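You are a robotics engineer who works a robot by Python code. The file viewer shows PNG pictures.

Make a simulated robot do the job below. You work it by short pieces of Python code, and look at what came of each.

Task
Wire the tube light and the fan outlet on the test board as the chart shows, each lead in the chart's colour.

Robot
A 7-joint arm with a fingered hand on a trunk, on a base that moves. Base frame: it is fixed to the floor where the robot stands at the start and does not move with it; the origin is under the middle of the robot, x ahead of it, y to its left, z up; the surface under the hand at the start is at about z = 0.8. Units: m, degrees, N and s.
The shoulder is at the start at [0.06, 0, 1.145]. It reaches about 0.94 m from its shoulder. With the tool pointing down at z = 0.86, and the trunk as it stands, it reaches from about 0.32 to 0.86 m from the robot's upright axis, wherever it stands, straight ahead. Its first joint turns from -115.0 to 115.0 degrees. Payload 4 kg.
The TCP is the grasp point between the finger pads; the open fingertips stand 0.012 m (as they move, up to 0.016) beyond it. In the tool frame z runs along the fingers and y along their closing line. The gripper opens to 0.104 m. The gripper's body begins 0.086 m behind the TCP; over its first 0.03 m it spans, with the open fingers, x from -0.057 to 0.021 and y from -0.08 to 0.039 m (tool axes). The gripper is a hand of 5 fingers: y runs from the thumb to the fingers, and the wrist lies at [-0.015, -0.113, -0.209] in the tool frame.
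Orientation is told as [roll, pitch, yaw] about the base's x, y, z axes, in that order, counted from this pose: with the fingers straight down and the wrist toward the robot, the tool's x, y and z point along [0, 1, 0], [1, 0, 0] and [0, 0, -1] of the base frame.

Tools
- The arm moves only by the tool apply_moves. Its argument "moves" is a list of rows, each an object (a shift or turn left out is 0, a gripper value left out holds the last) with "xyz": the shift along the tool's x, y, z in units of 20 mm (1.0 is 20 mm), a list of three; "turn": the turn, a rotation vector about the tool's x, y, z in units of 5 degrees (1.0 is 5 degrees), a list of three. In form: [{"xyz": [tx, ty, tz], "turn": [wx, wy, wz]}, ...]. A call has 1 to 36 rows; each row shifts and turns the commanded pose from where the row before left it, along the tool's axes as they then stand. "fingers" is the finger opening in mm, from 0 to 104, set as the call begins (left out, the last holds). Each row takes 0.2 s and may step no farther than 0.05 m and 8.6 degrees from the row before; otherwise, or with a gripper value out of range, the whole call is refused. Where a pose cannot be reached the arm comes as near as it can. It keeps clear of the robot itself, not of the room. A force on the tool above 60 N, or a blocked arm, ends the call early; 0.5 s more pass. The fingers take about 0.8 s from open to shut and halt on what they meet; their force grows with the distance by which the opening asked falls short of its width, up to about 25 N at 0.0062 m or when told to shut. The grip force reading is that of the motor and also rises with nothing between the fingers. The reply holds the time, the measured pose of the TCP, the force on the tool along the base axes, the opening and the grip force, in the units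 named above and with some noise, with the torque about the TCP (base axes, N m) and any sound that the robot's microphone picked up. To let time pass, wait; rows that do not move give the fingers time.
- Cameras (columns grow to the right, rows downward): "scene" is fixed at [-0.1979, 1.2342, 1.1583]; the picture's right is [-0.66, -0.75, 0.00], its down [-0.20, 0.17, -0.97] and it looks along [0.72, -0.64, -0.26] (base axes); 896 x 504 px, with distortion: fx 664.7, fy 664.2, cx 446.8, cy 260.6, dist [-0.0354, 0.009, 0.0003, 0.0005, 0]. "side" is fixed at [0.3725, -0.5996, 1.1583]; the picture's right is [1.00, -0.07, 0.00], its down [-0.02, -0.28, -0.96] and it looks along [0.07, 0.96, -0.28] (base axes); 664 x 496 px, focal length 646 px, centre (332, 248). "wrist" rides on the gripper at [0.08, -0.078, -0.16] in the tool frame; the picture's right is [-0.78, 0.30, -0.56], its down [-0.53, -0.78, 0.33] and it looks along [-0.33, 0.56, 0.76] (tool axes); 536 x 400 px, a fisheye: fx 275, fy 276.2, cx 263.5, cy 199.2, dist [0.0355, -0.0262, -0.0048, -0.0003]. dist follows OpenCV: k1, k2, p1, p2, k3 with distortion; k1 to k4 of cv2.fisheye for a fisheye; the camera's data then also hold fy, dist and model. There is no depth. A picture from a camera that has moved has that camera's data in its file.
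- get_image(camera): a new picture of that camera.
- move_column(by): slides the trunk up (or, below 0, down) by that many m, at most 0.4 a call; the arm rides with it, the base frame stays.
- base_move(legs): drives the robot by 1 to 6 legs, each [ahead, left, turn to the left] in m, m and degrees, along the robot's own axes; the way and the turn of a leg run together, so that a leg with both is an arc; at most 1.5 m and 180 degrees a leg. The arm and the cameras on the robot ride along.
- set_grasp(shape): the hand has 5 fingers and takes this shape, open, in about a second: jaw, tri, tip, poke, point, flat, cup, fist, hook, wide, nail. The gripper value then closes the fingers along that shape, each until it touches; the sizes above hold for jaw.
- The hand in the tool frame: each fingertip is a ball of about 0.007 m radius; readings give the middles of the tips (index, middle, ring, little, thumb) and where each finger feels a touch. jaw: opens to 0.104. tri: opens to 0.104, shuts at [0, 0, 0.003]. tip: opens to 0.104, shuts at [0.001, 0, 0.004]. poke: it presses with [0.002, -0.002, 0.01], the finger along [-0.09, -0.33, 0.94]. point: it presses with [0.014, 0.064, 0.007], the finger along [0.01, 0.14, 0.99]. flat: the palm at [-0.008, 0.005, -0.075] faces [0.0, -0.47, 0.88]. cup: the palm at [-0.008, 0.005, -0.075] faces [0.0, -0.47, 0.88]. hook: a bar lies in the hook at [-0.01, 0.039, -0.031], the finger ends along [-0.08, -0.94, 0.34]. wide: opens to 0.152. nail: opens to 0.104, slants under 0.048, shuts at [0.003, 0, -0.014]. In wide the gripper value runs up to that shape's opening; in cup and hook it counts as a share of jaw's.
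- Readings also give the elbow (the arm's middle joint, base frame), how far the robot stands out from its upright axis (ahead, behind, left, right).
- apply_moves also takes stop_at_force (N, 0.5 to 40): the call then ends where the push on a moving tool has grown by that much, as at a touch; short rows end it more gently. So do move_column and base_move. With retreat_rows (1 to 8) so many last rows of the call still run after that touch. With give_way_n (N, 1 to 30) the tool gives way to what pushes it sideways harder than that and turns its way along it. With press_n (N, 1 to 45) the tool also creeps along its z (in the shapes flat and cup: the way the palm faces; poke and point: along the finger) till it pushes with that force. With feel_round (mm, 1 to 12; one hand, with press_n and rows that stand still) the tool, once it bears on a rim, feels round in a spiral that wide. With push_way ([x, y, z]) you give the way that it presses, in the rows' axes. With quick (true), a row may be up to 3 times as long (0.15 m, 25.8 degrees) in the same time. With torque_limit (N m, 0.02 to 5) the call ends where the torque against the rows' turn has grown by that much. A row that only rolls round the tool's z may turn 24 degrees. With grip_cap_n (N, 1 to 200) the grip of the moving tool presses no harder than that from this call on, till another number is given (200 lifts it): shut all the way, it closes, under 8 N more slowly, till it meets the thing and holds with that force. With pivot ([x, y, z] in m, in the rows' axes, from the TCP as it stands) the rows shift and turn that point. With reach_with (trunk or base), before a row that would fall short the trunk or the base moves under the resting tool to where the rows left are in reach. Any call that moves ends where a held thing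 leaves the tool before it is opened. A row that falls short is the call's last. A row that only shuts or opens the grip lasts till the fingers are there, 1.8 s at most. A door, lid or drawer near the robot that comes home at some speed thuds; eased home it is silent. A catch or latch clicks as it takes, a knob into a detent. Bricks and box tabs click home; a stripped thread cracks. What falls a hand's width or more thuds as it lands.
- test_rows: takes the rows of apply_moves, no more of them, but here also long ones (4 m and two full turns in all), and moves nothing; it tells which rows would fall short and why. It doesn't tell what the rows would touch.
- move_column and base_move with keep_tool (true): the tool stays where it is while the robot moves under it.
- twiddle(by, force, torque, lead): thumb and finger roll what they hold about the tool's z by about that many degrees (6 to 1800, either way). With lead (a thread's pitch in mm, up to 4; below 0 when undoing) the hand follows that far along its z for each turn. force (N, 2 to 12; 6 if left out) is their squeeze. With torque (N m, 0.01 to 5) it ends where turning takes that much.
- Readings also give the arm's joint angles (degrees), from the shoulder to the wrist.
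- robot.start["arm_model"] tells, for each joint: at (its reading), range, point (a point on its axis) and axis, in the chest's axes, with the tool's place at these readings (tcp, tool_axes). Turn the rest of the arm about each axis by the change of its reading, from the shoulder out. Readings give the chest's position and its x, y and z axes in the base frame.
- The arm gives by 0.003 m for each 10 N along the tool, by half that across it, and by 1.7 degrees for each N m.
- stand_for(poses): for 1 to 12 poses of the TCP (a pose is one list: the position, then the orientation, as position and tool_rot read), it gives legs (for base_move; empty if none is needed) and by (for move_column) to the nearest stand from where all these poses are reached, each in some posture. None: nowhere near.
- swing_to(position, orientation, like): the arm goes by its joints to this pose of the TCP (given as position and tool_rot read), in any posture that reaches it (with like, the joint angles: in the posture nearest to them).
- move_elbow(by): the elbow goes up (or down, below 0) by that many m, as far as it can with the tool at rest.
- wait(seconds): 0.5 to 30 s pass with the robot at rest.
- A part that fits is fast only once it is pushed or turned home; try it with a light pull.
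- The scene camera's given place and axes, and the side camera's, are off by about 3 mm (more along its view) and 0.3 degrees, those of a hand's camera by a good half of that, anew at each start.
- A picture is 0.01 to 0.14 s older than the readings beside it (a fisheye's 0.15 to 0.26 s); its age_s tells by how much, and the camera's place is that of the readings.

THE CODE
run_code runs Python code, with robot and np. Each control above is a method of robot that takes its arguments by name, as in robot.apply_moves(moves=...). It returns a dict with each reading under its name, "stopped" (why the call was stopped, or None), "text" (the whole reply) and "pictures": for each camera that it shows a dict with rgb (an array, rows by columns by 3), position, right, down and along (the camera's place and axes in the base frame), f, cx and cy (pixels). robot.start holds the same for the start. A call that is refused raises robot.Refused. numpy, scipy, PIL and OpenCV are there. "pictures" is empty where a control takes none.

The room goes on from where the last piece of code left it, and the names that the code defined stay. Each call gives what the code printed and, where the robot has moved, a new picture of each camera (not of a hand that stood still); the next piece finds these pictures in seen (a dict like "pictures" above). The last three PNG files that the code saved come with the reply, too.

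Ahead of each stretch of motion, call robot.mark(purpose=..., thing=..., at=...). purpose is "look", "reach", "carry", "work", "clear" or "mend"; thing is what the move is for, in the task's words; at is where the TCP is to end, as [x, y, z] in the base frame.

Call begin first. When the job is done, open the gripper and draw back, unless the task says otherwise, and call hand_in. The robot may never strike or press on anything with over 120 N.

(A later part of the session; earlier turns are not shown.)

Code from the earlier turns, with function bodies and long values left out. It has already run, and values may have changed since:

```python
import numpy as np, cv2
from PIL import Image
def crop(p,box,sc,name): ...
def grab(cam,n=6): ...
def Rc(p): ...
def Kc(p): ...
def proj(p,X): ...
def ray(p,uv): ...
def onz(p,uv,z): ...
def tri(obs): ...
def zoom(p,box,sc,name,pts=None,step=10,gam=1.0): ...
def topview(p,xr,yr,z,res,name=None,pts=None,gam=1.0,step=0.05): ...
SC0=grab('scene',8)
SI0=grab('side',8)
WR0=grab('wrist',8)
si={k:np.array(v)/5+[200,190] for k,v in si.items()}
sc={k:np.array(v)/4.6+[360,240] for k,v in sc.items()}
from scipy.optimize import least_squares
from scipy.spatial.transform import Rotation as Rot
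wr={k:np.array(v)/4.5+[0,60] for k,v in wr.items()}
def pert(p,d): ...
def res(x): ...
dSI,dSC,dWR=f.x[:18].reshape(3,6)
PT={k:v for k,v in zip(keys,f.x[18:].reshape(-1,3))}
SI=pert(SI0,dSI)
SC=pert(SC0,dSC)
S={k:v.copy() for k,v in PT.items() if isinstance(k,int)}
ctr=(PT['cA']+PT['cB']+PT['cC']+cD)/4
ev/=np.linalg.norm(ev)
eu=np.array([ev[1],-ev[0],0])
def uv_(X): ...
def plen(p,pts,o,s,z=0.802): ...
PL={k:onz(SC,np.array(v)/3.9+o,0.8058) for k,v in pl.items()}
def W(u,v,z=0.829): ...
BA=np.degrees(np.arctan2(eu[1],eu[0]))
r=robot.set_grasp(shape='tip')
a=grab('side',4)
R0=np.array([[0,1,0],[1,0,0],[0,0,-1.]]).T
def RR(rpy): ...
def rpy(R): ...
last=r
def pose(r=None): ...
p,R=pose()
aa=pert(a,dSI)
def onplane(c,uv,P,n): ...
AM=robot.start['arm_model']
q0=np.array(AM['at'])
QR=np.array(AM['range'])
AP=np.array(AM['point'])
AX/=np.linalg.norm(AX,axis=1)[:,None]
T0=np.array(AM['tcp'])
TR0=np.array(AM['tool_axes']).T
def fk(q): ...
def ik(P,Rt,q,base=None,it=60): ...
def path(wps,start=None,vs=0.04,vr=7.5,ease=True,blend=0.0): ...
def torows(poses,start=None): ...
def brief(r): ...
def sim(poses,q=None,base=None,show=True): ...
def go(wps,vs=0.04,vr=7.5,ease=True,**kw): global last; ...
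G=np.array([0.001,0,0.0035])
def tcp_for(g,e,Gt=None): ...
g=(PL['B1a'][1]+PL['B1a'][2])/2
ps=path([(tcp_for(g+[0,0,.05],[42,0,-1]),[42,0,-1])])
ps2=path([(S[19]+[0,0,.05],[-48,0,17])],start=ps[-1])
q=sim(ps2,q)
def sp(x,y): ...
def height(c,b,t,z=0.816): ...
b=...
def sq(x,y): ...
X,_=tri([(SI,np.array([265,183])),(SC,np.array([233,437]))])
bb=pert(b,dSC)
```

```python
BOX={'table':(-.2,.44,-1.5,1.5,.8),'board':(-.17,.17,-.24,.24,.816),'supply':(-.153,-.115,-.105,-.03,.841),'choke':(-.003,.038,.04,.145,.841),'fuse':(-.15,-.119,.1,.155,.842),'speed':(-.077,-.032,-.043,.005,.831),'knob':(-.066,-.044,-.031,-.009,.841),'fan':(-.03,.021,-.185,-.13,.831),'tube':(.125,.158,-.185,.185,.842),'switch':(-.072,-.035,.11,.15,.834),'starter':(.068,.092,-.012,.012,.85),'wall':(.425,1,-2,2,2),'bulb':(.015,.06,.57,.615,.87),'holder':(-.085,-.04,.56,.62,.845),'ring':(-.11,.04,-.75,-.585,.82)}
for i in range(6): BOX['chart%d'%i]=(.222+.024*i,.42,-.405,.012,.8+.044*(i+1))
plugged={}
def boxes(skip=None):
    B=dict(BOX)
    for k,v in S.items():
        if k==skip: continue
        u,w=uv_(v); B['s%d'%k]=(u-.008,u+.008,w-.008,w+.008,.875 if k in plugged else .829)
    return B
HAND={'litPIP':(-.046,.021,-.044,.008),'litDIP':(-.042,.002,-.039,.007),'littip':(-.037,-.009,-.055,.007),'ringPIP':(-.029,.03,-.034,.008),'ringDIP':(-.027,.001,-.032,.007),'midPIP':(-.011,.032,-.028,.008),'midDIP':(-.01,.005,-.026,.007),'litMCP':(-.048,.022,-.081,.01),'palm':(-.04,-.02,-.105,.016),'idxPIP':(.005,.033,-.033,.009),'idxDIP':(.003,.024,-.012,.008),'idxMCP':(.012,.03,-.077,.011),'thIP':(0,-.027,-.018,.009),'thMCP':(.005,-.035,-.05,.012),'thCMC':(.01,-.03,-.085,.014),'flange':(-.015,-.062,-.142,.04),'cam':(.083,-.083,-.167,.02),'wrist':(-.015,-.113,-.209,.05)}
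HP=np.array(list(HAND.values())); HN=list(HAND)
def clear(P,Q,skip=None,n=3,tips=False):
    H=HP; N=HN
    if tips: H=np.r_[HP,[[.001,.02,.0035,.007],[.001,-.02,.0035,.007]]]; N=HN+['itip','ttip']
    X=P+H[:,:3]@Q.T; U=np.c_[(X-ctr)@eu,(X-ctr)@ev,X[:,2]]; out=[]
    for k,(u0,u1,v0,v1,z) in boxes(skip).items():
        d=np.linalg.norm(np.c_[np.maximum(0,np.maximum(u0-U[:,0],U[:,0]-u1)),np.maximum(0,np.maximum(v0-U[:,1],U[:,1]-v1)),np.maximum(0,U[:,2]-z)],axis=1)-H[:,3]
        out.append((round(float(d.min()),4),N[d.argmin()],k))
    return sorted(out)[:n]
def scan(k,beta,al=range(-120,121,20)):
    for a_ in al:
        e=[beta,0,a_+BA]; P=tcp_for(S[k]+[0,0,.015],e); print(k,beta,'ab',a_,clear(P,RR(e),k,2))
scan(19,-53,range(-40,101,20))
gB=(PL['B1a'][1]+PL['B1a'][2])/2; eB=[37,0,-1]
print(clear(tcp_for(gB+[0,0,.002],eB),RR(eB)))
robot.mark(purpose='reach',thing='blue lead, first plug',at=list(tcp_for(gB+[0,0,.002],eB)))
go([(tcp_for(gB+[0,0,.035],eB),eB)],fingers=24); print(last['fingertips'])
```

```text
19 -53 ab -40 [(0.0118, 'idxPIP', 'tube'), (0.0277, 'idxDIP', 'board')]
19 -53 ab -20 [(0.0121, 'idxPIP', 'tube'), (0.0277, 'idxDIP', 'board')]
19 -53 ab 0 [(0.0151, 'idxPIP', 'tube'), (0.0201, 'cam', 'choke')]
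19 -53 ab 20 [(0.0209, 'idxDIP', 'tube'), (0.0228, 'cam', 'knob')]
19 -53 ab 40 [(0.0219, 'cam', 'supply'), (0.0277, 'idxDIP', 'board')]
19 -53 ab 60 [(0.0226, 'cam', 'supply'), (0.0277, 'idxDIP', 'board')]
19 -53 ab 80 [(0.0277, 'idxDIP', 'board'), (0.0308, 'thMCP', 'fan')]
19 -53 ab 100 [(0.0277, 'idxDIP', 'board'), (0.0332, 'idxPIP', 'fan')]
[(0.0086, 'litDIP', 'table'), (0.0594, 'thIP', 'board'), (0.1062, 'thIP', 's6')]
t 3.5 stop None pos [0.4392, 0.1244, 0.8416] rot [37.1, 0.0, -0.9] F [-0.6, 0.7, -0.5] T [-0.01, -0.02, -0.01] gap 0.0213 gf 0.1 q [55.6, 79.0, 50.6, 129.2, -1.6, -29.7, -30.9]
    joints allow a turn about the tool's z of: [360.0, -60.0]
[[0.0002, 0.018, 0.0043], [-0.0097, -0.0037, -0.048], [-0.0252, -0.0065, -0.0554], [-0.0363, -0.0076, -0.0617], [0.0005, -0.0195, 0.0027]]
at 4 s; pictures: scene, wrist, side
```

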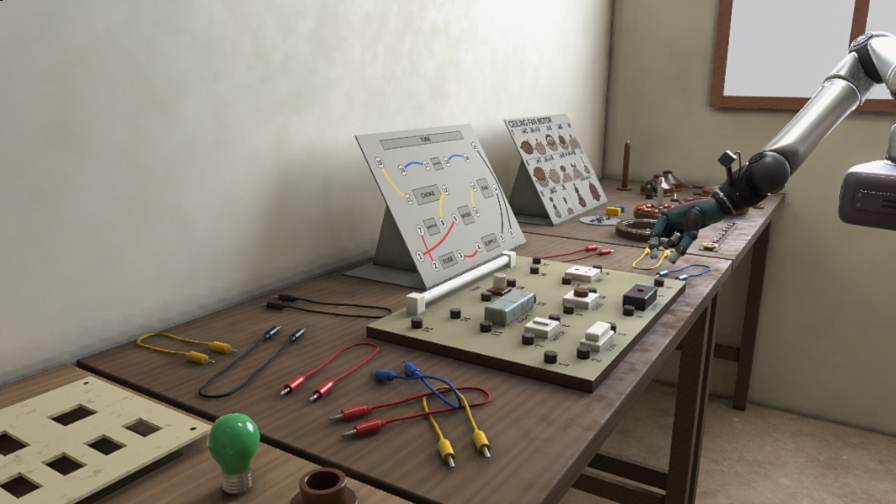

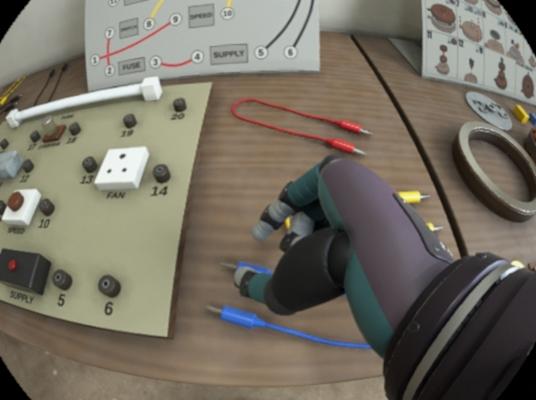

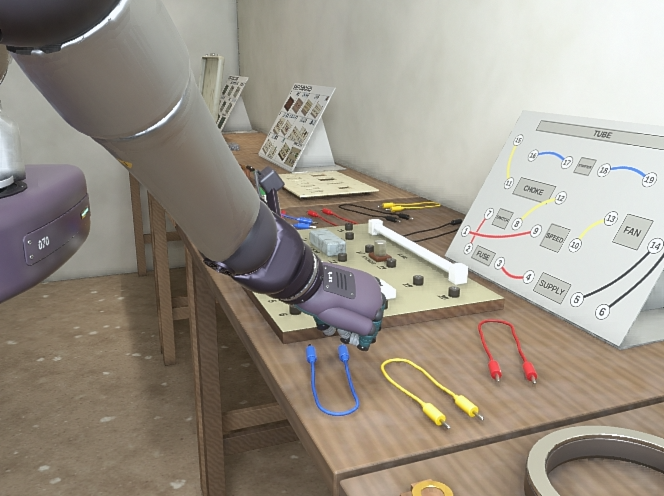

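```python
Rw0=Rc(WR0); cW=np.r_[Rw0@dWR[:3],Rw0@dWR[3:]]   # wrist correction in the camera's own axes
def wfix(p,c=None):
    c=cW if c is None else c; Rm=Rc(p); return pert(p,np.r_[Rm.T@c[:3],Rm.T@c[3:]])
def cyl(P,ax,r,l0,l1,n=24):
    ax=ax/np.linalg.norm(ax); e1=np.cross(ax,[0.3,0.5,0.81]); e1/=np.linalg.norm(e1); e2=np.cross(ax,e1); t=np.linspace(0,2*np.pi,n,endpoint=False)
    c=r*(np.outer(np.cos(t),e1)+np.outer(np.sin(t),e2)); return np.r_[P+l0*ax+c,P+l1*ax+c]
def hull(c,X):
    uv=proj(c,X).astype(np.float32); return cv2.convexHull(uv).reshape(-1,2)
LB,LP,RB=0.027,0.015,0.0055
def plugpolys(c,Pm,ax): return [hull(c,cyl(Pm,ax,RB,-LB/2,LB/2)),hull(c,cyl(Pm,ax,.002,LB/2,LB/2+LP))]
def sockpolys(c,k): return [hull(c,cyl(S[k],np.array([0,0,-1.]),.008,0,.013)),hull(c,cyl(S[k],np.array([0,0,-1.]),.002,0,0))]
def view(c,X,half=40,sc_=10,polys=(),gam=.8,pts=()):
    u,v=proj(c,X)[0] if len(X)==3 else X; x0,y0=int(u-half),int(v-half)
    M=np.array([[sc_,0,-sc_*x0],[0,sc_,-sc_*y0]],float); n=int(2*half*sc_)
    a=cv2.warpAffine(c['rgb'],M,(n,n),flags=cv2.INTER_CUBIC); a=np.ascontiguousarray((255*(a/255.)**gam).astype(np.uint8))
    for P in polys: cv2.polylines(a,[np.round((np.array(P)-[x0,y0])*sc_*16).astype(np.int32)],True,(0,255,0),1,cv2.LINE_AA,4)
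    for q_ in pts: cv2.drawMarker(a,tuple(int(t) for t in np.round((q_-[x0,y0])*sc_)),(255,0,255),cv2.MARKER_CROSS,9,1)
    st=10 if half>15 else 5
    for x in range((x0//st+1)*st,int(x0+2*half),st): cv2.line(a,(int((x-x0)*sc_),0),(int((x-x0)*sc_),7),(255,0,255)); cv2.putText(a,str(x),(int((x-x0)*sc_)+2,18),0,.35,(255,0,255))
    for y in range((y0//st+1)*st,int(y0+2*half),st): cv2.line(a,(0,int((y-y0)*sc_)),(7,int((y-y0)*sc_)),(255,0,255)); cv2.putText(a,str(y),(9,int((y-y0)*sc_)+4),0,.35,(255,0,255))
    return a
def sheet(ims,name='a.png',cols=3):
    h=max(i.shape[0] for i in ims); w=max(i.shape[1] for i in ims); rows=(len(ims)+cols-1)//cols
    o=np.zeros((rows*h,min(cols,len(ims))*w,3),np.uint8)
    for i,a in enumerate(ims): o[i//cols*h:i//cols*h+a.shape[0],i%cols*w:i%cols*w+a.shape[1]]=a
    Image.fromarray(o).save(name)
def unit(v): v=np.array(v,float); return v/np.linalg.norm(v)
W1=grab('wrist',6); w=wfix(W1); P_,Q_=pose()
tp=np.array(last['fingertips']); 
def ball(c,X,r=.007):
    d=unit(X-c['position']); return hull(c,cyl(X,d,r,0,0))
pol=[]
for k in ('B1a','B1b'): pol+=plugpolys(w,(PL[k][1]+PL[k][2])/2,unit(PL[k][0]-PL[k][2]))
pol+=[ball(w,P_+Q_@tp[0]),ball(w,P_+Q_@tp[4])]
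sheet([view(w,(250,275),65,9,pol)],'a.png')
sheet([view(w,S[k],16,12,sockpolys(w,k)) for k in (5,6,10,13,14,18,19,20)],'b.png',4)
```

```text
at 4 s; pictures: a.png, b.png
```

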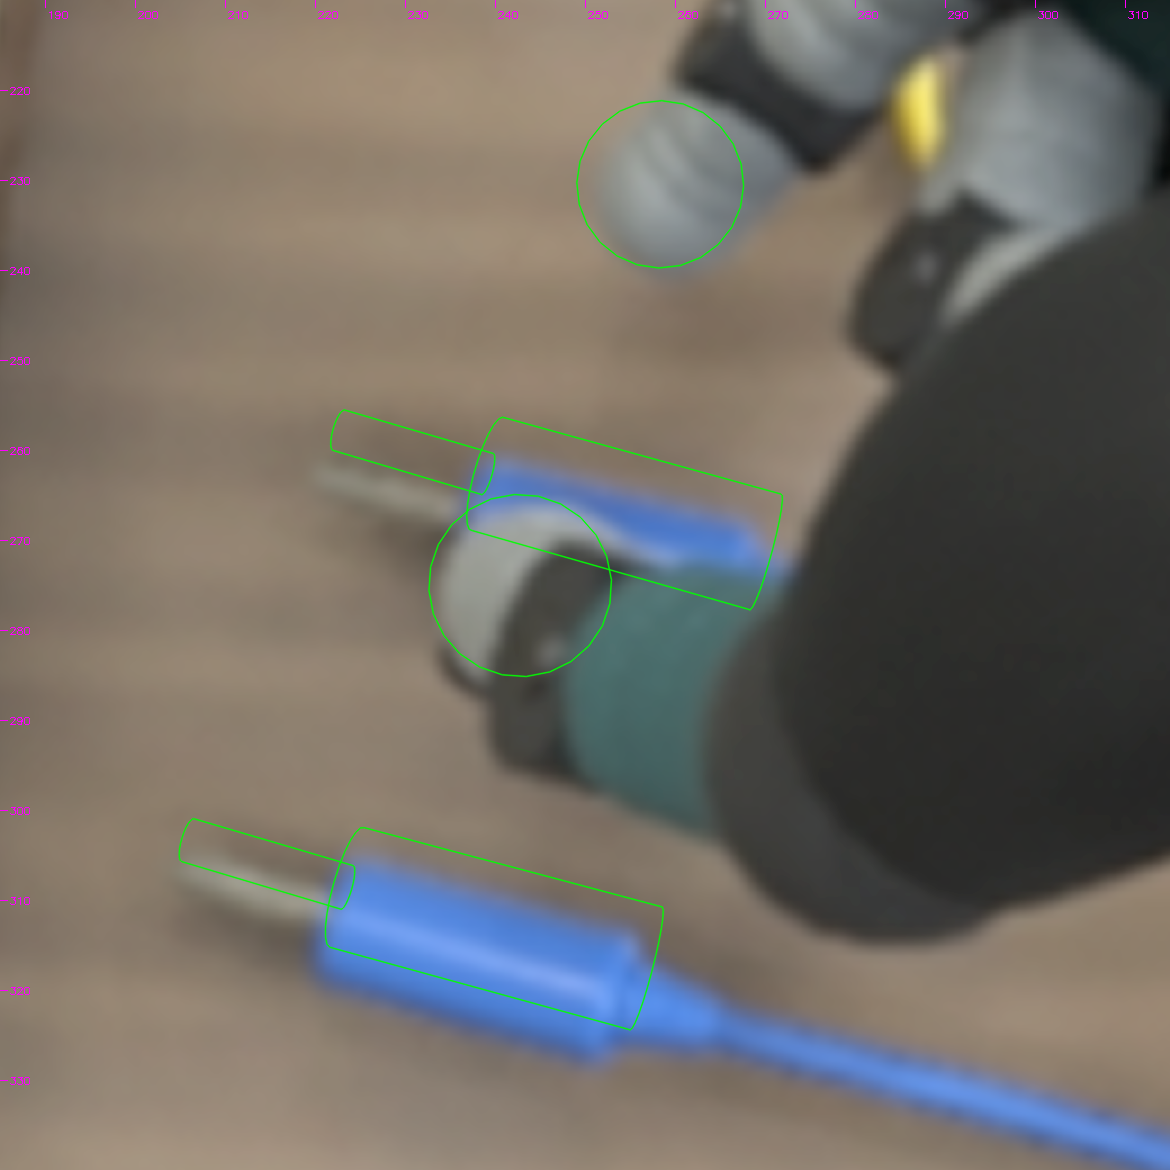

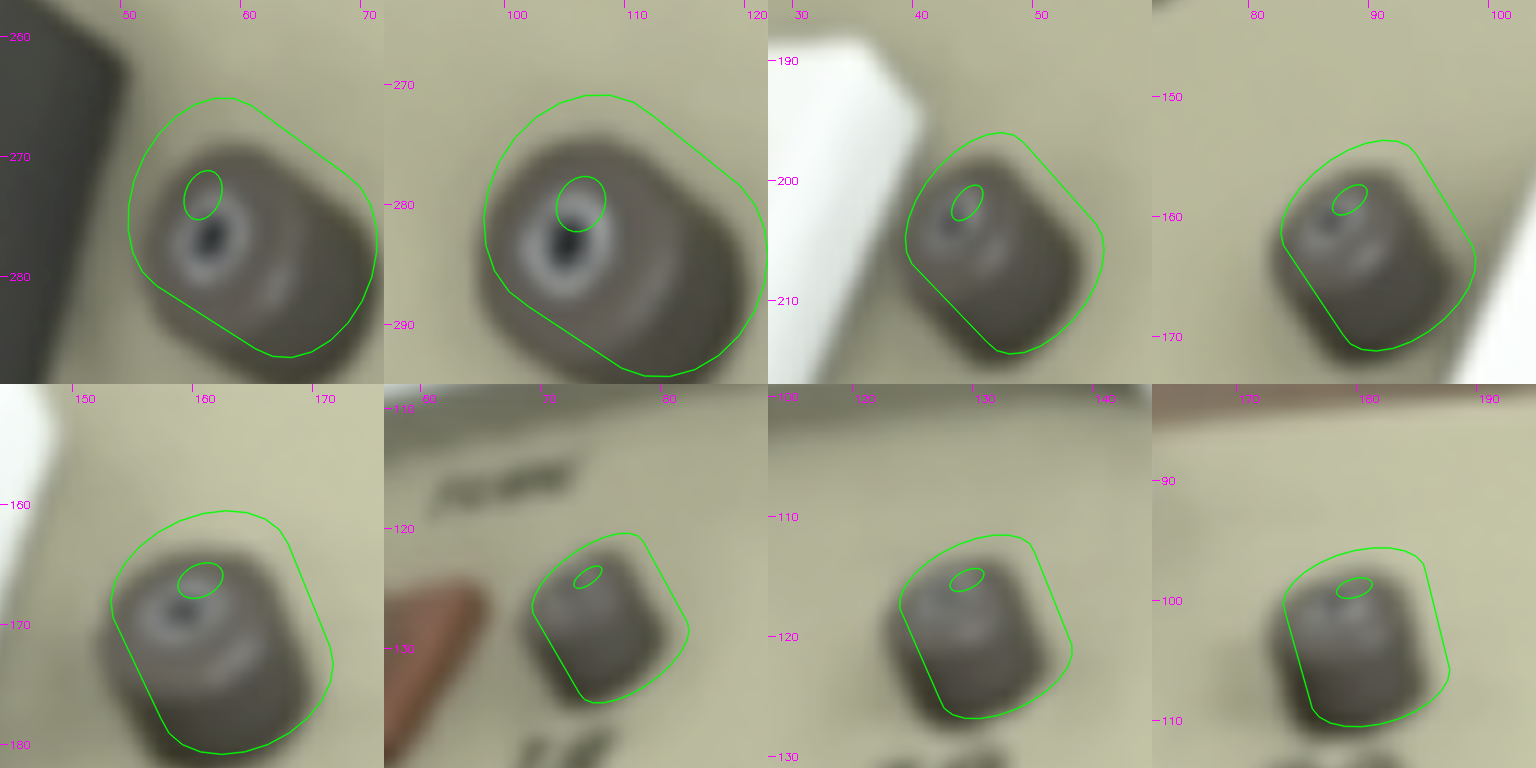

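```python
print(np.std([robot.get_image(camera='wrist')['pictures']['wrist']['position'] for _ in range(6)],0))
print('cam in tool',Q_.T@(W1['position']-P_),Rc(W1)@Q_)
CT=np.array([.08,-.078,-.16])
WV=[(WR0,wr),(W1,{5:(57.6,276.75),6:(105.2,283.25),10:(43.3,203.7),13:(86.7,160.5),14:(159.1,168.9),18:(72.7,125.4),19:(127.75,116.9),20:(177.7,100.2),'B1a':(185+314/9,210+473/9),'B1b':(185+176/9,210+868/9)})]
TIPOBS=[(W1,P_+Q_@tp[0],np.array([185+670/9,210+200/9]))]
def bundle(show=True,sv=(0.0004,0.08)):
    global dSI,dSC,cW,PT,SI,SC,DV
    fixed=[(SI0,si),(SC0,sc)]
    allo=[o for _,o in fixed+WV]
    keys=[k for k in dict.fromkeys([k for o in allo for k in o]) if isinstance(k,int) or sum(k in o for o in allo)>=2]
    X0=np.array([S[k] if isinstance(k,int) else PT[k] if k in PT else tri([(c,o[k]) for c,o in fixed+WV if k in o])[0] for k in keys]); nv=len(WV); n0=18+6*nv
    isock=[j for j,k in enumerate(keys) if isinstance(k,int)]
    def rs(x,det=False):
        r=[]; X=x[n0:].reshape(-1,3); D=[]
        for i in range(3):
            s=.6 if i==2 else 1; r+=list(x[6*i:6*i+3]/(0.0025*s))+list(x[6*i+3:6*i+6]/(np.radians(.25)*s))
        cs=[(pert(SI0,x[:6]),si),(pert(SC0,x[6:12]),sc)]
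        for i,(c,o) in enumerate(WV):
            d=x[18+6*i:24+6*i]; cs.append((pert(wfix(c,x[12:18]),d),o)); r+=list(d[:3]/sv[0])+list(d[3:]/np.radians(sv[1]))
        for c,o in cs:
            idx=[j for j,k in enumerate(keys) if k in o]; w=np.array([0.3 if isinstance(keys[j],int) else 0.8 for j in idx])
            e=proj(c,X[idx])-np.array([o[keys[j]] for j in idx]); r+=list((e/w[:,None]).ravel()); D.append(np.sqrt((e**2).mean()))
        for c,Xt,uv in TIPOBS: r+=list((proj(wfix(c,x[12:18]),Xt)[0]-uv)/0.8)
        zs=X[isock,2]; r+=list((zs-zs.mean())/0.0001)
        return D if det else np.array(r)
    f=least_squares(rs,np.r_[dSI,dSC,cW,np.zeros(6*nv),X0.ravel()],x_scale=1e-3,loss='soft_l1',f_scale=2)
    dSI,dSC,cW=f.x[:18].reshape(3,6); DV=f.x[18:n0].reshape(-1,6); PT.update({k:v for k,v in zip(keys,f.x[n0:].reshape(-1,3))})
    for k in keys:
        if isinstance(k,int): S[k]=PT[k].copy()
    SI=pert(SI0,dSI); SC=pert(SC0,dSC)
    if show: print('cost',f.cost,'rms',np.round(rs(f.x,True),2)); print(f.x[:n0].reshape(-1,6)*1000)
bundle()
for k in (1,6,14,19,20,'B1a','B1b','Y1a','R1a','cB'): print(k,PT[k])
```

```text
[0. 0. 0.]
cam in tool [ 0.0787 -0.0776 -0.1615] [[-0.7758  0.2959 -0.5573]
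 [-0.535  -0.7768  0.3323]
 [-0.3345  0.556   0.7609]]
cost 24.510072011795632 rms [0.2  0.21 0.26 0.16]
[[-0.8118  1.0256 -3.5374  2.0843 -0.1759  1.1334]
 [-1.8877  0.2535 -2.1591 -2.9142  1.2262  3.1662]
 [ 0.1261 -2.3222 -1.2457 -2.0189 -0.1399  0.7504]
 [-0.4605  0.0351  0.0886  0.5826  1.7038  0.7368]
 [ 0.5711 -0.0675  0.0366 -0.8254 -0.1589 -2.1198]]
1 [0.295  0.6252 0.8287]
6 [0.3817 0.2339 0.8288]
14 [0.5034 0.2451 0.8287]
19 [0.5742 0.3392 0.8287]
20 [0.6168 0.2847 0.8288]
B1a [0.4386 0.1569 0.8038]
B1b [0.3982 0.1554 0.8044]
Y1a [ 0.5658 -0.0332  0.804 ]
R1a [0.6459 0.0358 0.8051]
cB [0.3648 0.1717 0.8157]
at 4 s; pictures: none, as the robot has not moved
```

```python
w=wfix(W1)
def px(x,y): return np.array([185+x/9,210+y/9])
A=onz(w,[px(176,868),px(331,920),px(615,997),px(722,1020)],0.805); print(A,np.linalg.norm(np.diff(A,axis=0),axis=1))
print('dia',np.linalg.norm(np.diff(onz(w,[px(500,898),px(468,1026)],0.805),axis=0)))
B=onz(w,[px(314,473),px(470,514)],0.805); print(B)
print('seen cam',Q_.T@(seen['wrist']['position']-P_), Q_.T@(W1['position']-P_))
r0=robot.start; p0,Q0=pose(r0); print(Q0.T@(r0['pictures']['wrist']['position']-p0),Q0.T@(WR0['position']-p0)); print(Rc(WR0)@Q0)
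```

```text
[[0.3973 0.1557 0.805 ]
 [0.3973 0.1408 0.805 ]
 [0.3981 0.1152 0.805 ]
 [0.3987 0.1058 0.805 ]] [0.0148 0.0257 0.0094]
dia 0.011741875440191537
[[0.4371 0.157  0.805 ]
 [0.4375 0.1415 0.805 ]]
seen cam [ 0.0787 -0.0776 -0.1615] [ 0.0787 -0.0776 -0.1615]
[ 0.0795 -0.0765 -0.1604] [ 0.0795 -0.0765 -0.1604]
[[-0.7767  0.2948 -0.5565]
 [-0.5342 -0.7765  0.3343]
 [-0.3336  0.5569  0.7606]]
at 4 s; pictures: none, as the robot has not moved
```

```python
LB,LP,RB=0.026,0.015,0.0058
CS=[(Q0.T@(WR0['position']-p0),Rc(WR0)@Q0),(Q_.T@(W1['position']-P_),Rc(W1)@Q_)]
def camT():
    t=np.mean([c[0] for c in CS]+[np.array([.08,-.078,-.16])],0); u,_,vt=np.linalg.svd(np.mean([c[1] for c in CS],0)); return t,u@vt
def toolof(c):
    t,M=camT(); Q=Rc(c).T@M; return c['position']-Q@t,Q
def pose(r=None):
    if r is not None: return np.array(r['position'],float),RR(r['tool_rot'])
    return toolof(robot.get_image(camera='wrist')['pictures']['wrist'])
def sample():
    c=robot.get_image(camera='wrist')['pictures']['wrist']; P,Q=pose(last); CS.append((Q.T@(c['position']-P),Rc(c)@Q)); return CS[-1][0]
G=np.array([0.0005,-0.0005,0.0035])
eB=[37,0,1]; gB=np.array([0.4378,0.1277,0.807])
go([(tcp_for(gB,eB),eB)],vs=0.012)
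P_,Q_=pose(); print('pinch',P_+Q_@G,rpy(Q_),sample(),last['fingertips'])
W2=grab('wrist',4); s2=grab('side',4); sheet([view(wfix(W2),(250,255),50,8),view(pert(s2,dSI),gB,50,8)])
```

```text
t 5.1 stop None pos [0.4404, 0.1246, 0.8111] rot [37.2, 0.1, 0.8] F [0.6, -1.5, 6.8] T [0.04, 0.03, 0.02] gap 0.0232 gf 0.1 q [55.3, 84.1, 47.9, 125.6, -6.0, -28.1, -32.0]
    touch: [[-0.0048, 0.0187, 0.0109], -, -, -, [-0.0048, -0.0207, 0.0121]]
    joints allow a turn about the tool's z of: [360.0, -50.0]
pinch [0.4395 0.1269 0.8087] [37.2445  0.1906  0.7831] [ 0.0792 -0.0775 -0.161 ] [[0.0002, 0.018, 0.0043], [-0.0097, -0.0037, -0.048], [-0.0252, -0.0065, -0.0554], [-0.0363, -0.0076, -0.0617], [0.0004, -0.0203, 0.003]]
at 5 s; pictures: scene, wrist, side, a.png
```

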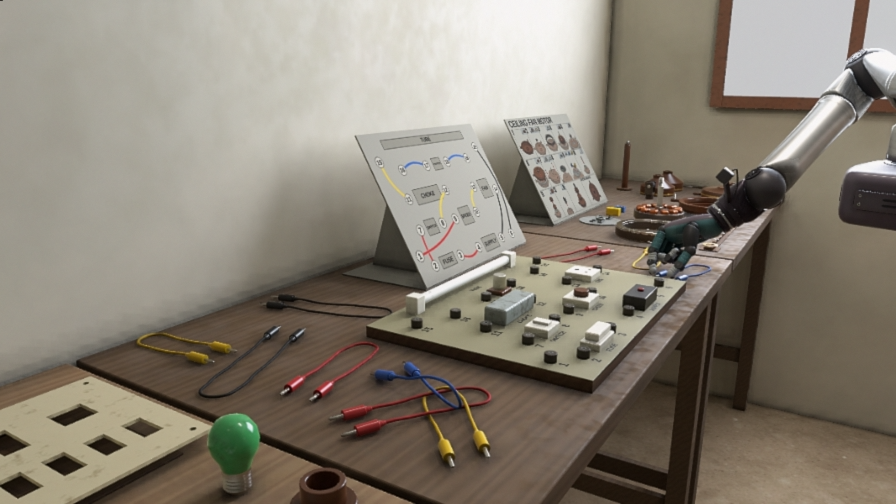

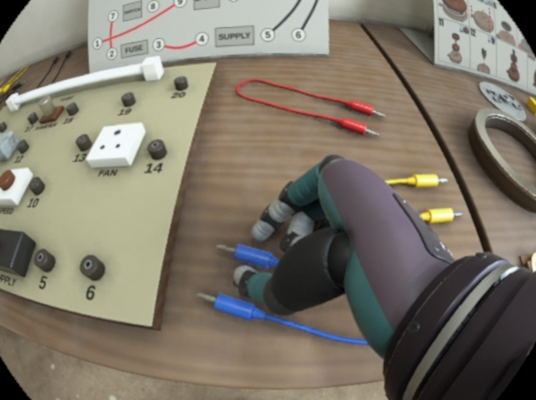

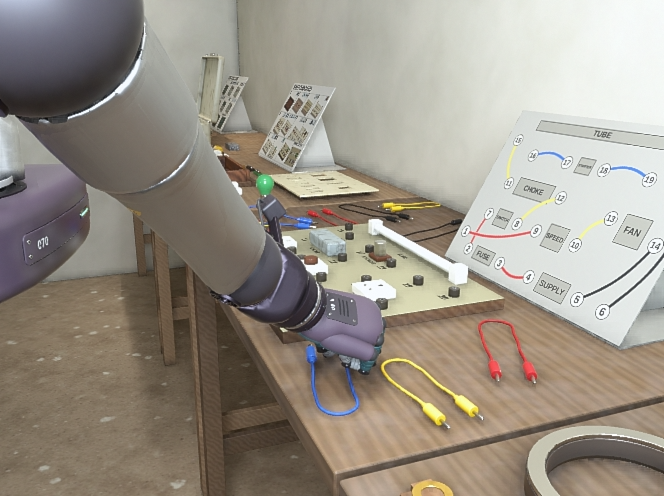

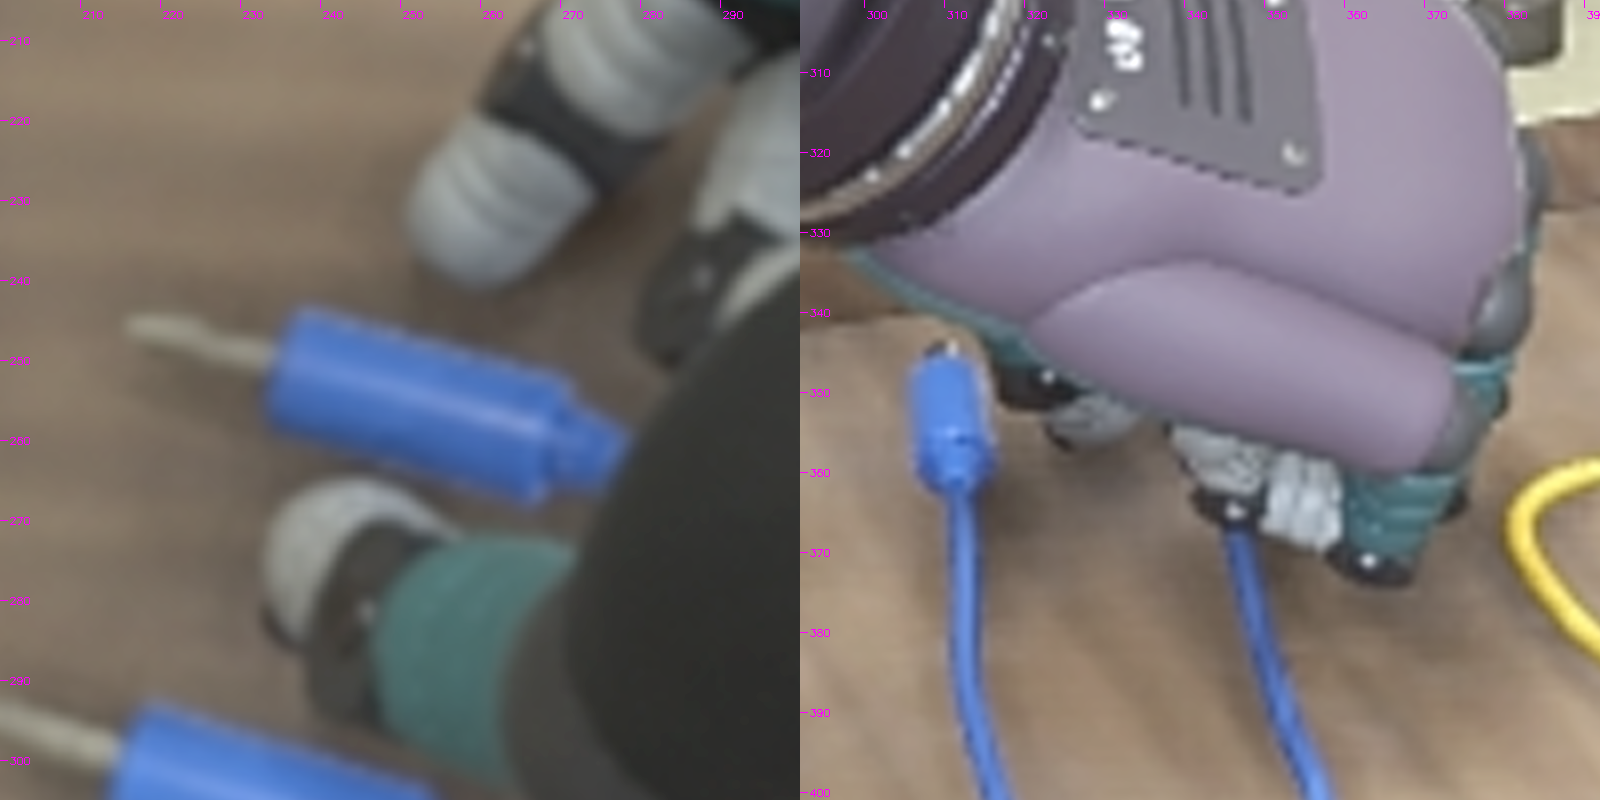

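```python
def rel(ds,**kw):
    """rows of base-frame shifts"""
    global last
    P,Q=pose(); rows=[{'xyz':[float(x) for x in Q.T@np.array(d,float)/0.02]} for d in ds]
    last=robot.apply_moves(moves=rows,**kw); brief(last); return last
rel([[-0.001,0,0.001],[0,0,0],[0,0,0],[0,0,0]],fingers=0)
P_,Q_=pose(); print('pinch',P_+Q_@G,rpy(Q_),sample(),last['fingertips'])
W3=grab('wrist',4); sheet([view(wfix(W3),(250,255),50,12)])
```

```text
t 6.5 stop None pos [0.4386, 0.125, 0.8115] rot [37.2, 0.1, 0.8] F [-0.5, 0.1, 3.8] T [0.02, -0.02, -0.01] gap 0.0032 gf 24.5 q [55.3, 84.2, 47.9, 125.8, -6.1, -28.4, -32.0]
    mean force: [0.21, -0.31, 5.2]
    touch: [[0.001, 0.0038, 0.005], -, -, -, [0.0015, -0.0062, 0.0034]]
    joints allow a turn about the tool's z of: [360.0, -50.0]
pinch [0.4384 0.13   0.8084] [37.2007  0.1742  0.9152] [ 0.0809 -0.0768 -0.1589] [[0.002, 0.0088, 0.004], [-0.0099, -0.0037, -0.0513], [-0.0252, -0.0066, -0.0583], [-0.0361, -0.008, -0.0649], [0.0002, -0.011, 0.0032]]
at 7 s; pictures: scene, wrist, side, a.png
```

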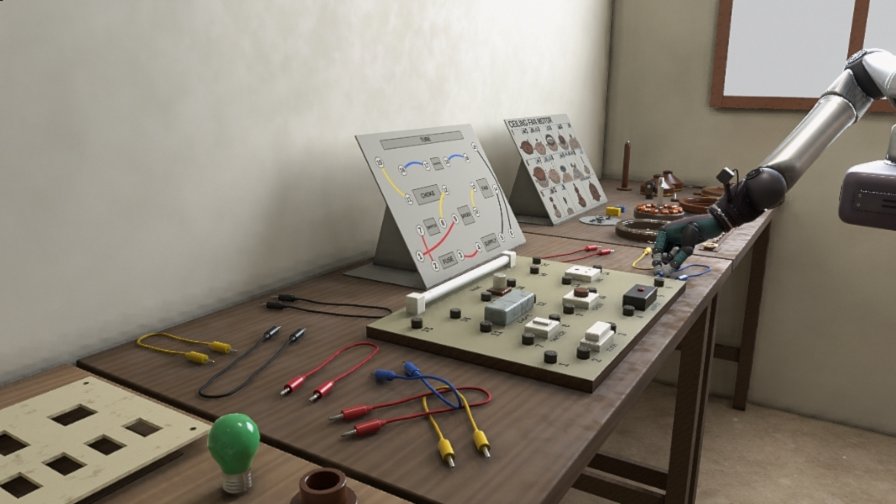

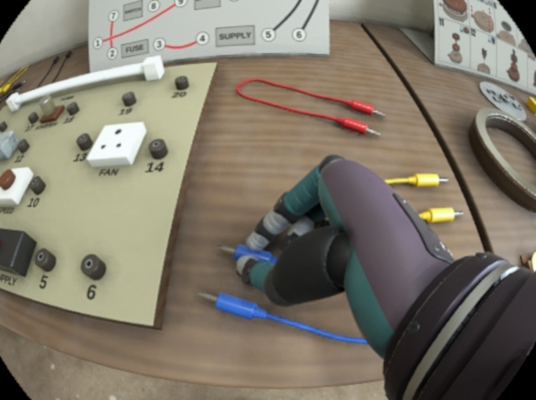

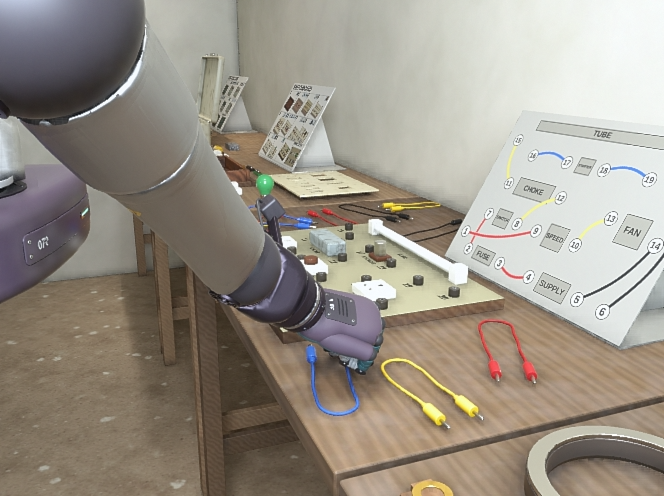

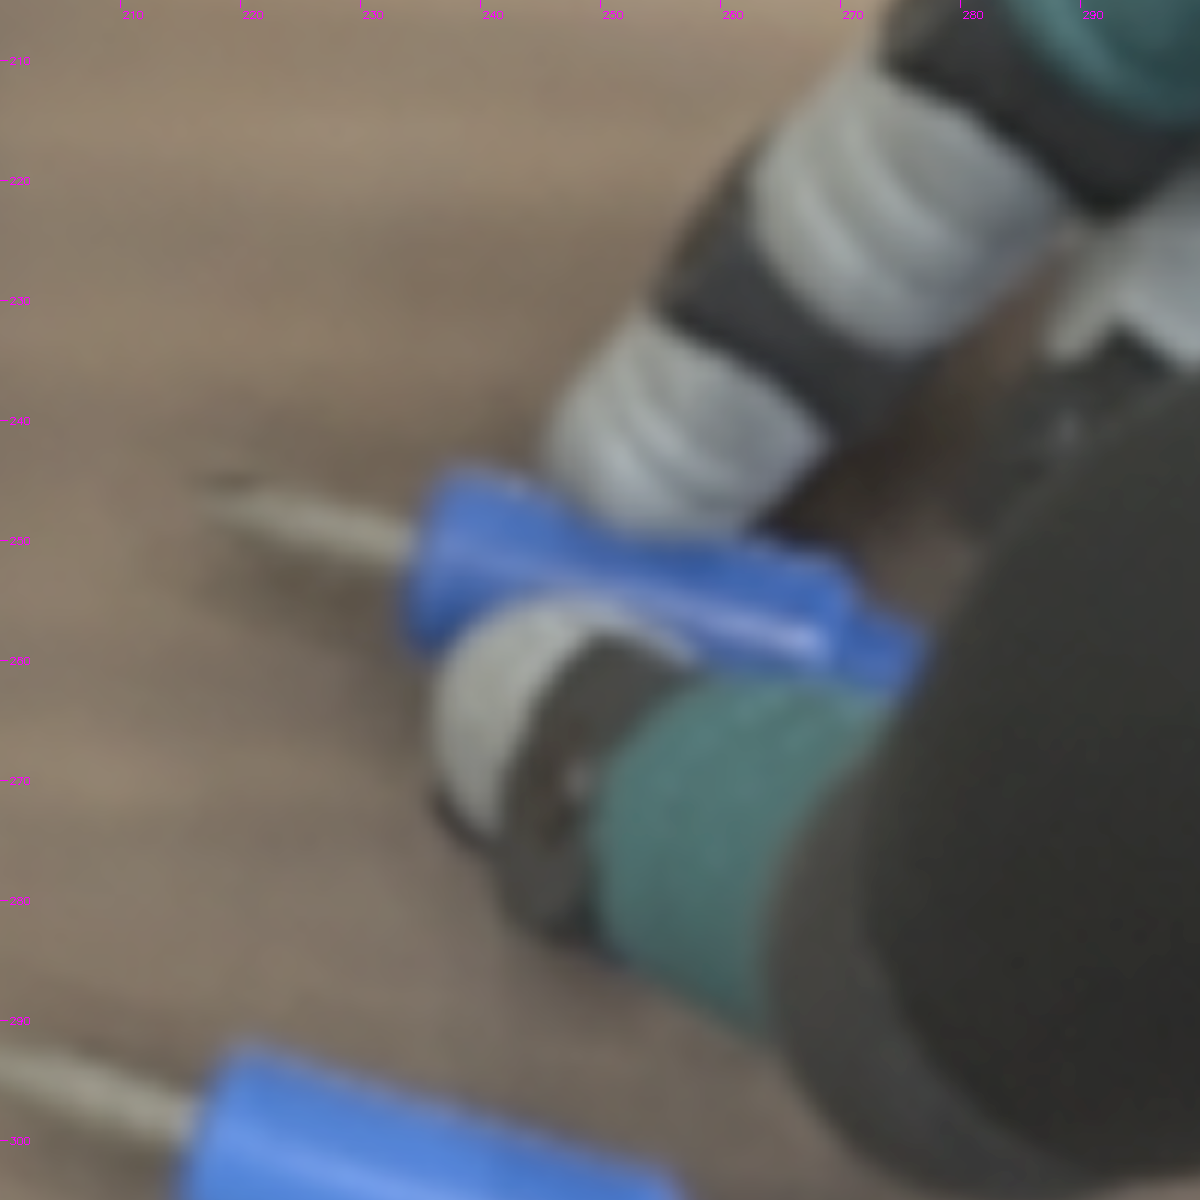

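```python
robot.mark(purpose='carry',thing='blue lead, first plug to socket 19',at=list(S[19]+[0,0,0.016]))
rel([[0,0,.004],[0,0,.008],[0,0.002,.012],[0.002,0.004,.016],[0.004,0.006,.016]])
P_,Q_=pose(); print('pinch',P_+Q_@G,rpy(Q_),sample(),last['fingertips'])
W4=grab('wrist',4); c2=grab('scene',4); s2=grab('side',4)
sheet([view(wfix(W4),(250,255),40,8),view(pert(c2,dSC),P_,25,12.8),view(pert(s2,dSI),P_,50,6.4)])
```

```text
t 7.9 stop stopped in row 5: the held thing left the tool; the commanded pose is now the measured one pos [0.4386, 0.1259, 0.8316] rot [37.2, 0.1, 0.7] F [0.2, -0.1, 0.0] T [0.03, -0.01, 0.01] gap 0.0 gf 15.0 q [55.5, 81.1, 49.7, 127.7, -3.0, -28.3, -32.3]
    joints allow a turn about the tool's z of: [360.0, -60.0]
    stopped in row 5: the held thing left the tool; the commanded pose is now the measured one
pinch [0.4378 0.1278 0.828 ] [37.1835  0.0841  0.7782] [ 0.0785 -0.0776 -0.1599] [[0.0025, 0.0031, 0.0046], [-0.0097, -0.0036, -0.0482], [-0.0249, -0.0064, -0.056], [-0.0371, -0.0083, -0.0627], [0.0002, -0.0065, 0.0033]]
at 8 s; pictures: scene, wrist, side, a.png
```

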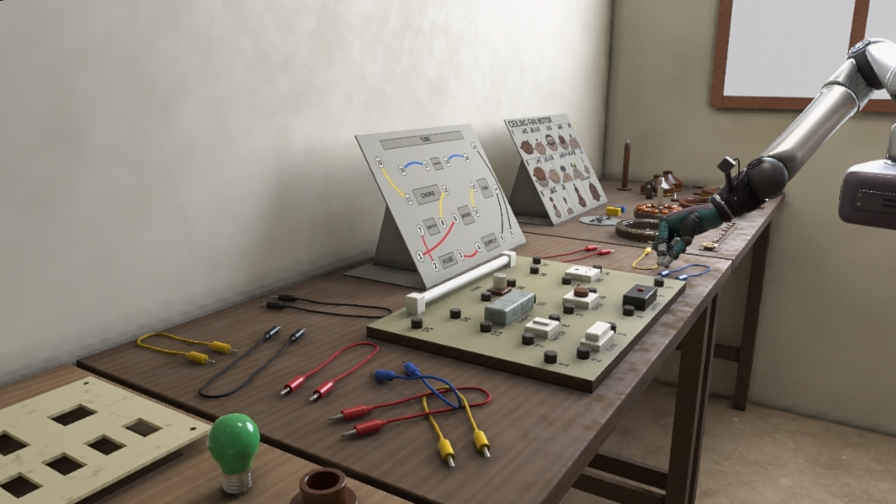

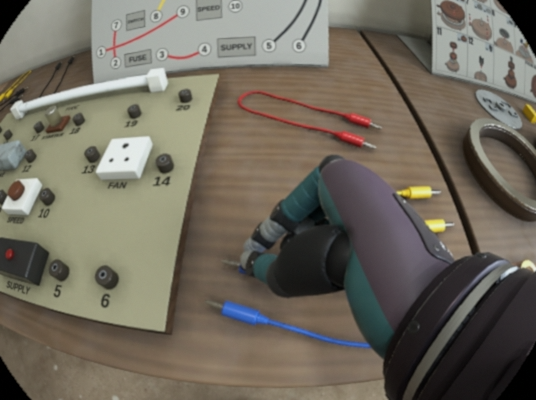

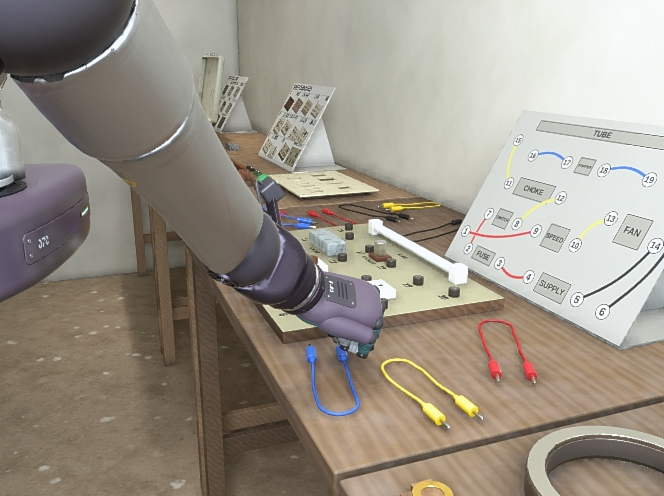

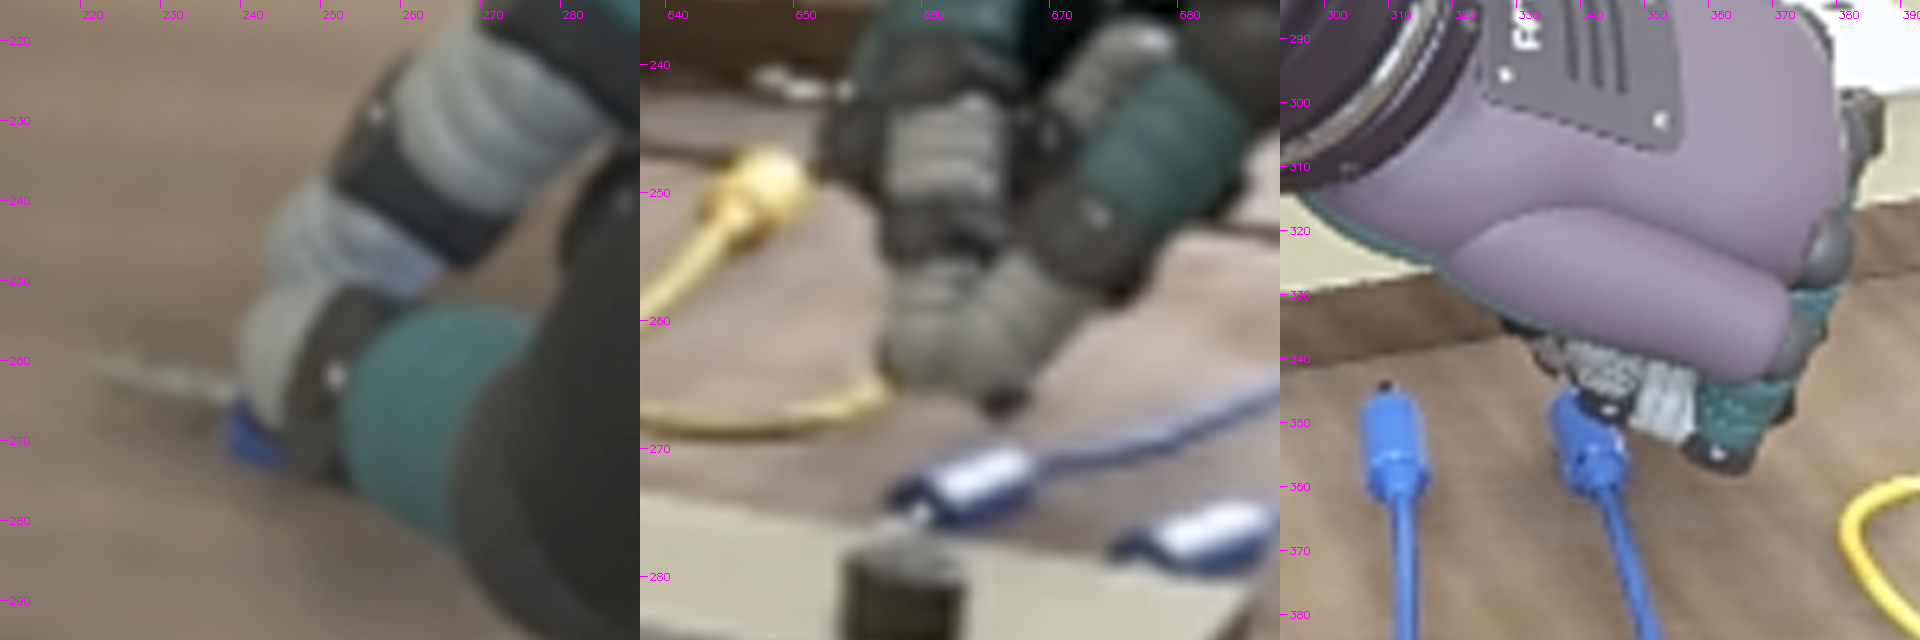

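```python
robot.mark(purpose='mend',thing='blue lead, first plug',at=[0.438,0.128,0.81])
last=robot.set_grasp(shape='nail'); print(last['fingertips'])
rel([[0,0,0]],fingers=22); print(last['fingertips'])
P_,Q_=pose(); W5=grab('wrist',6); c2=grab('scene',8); s2=grab('side',4)
tp=np.array(last['fingertips']); w=wfix(W5); c2=pert(c2,dSC)
sheet([view(w,(265,255),50,9,[ball(w,P_+Q_@tp[0]),ball(w,P_+Q_@tp[4])]),view(c2,P_+[0,-.01,.01],25,18,[ball(c2,P_+Q_@tp[0]),ball(c2,P_+Q_@tp[4])])])
```

```text
[[0.0006, 0.0525, 0.0044], [-0.0085, -0.0039, -0.0483], [-0.0237, -0.0069, -0.0564], [-0.0361, -0.0077, -0.0627], [0.0, -0.0528, 0.0043]]
t 12.1 stop None pos [0.4375, 0.125, 0.8309] rot [37.1, 0.1, 0.7] F [1.0, -0.4, -0.3] T [0.01, 0.0, -0.05] gap 0.0224 gf 0.0 q [55.6, 81.1, 49.7, 127.8, -3.0, -28.3, -32.3]
    mean force: [-0.02, -0.03, -0.05]
    joints allow a turn about the tool's z of: [360.0, -60.0]
[[0.0021, 0.0181, -0.0137], [-0.0091, -0.0039, -0.0466], [-0.0246, -0.0067, -0.0562], [-0.0361, -0.0079, -0.0614], [0.0022, -0.0195, -0.0149]]
at 12 s; pictures: scene, wrist, side, a.png
```

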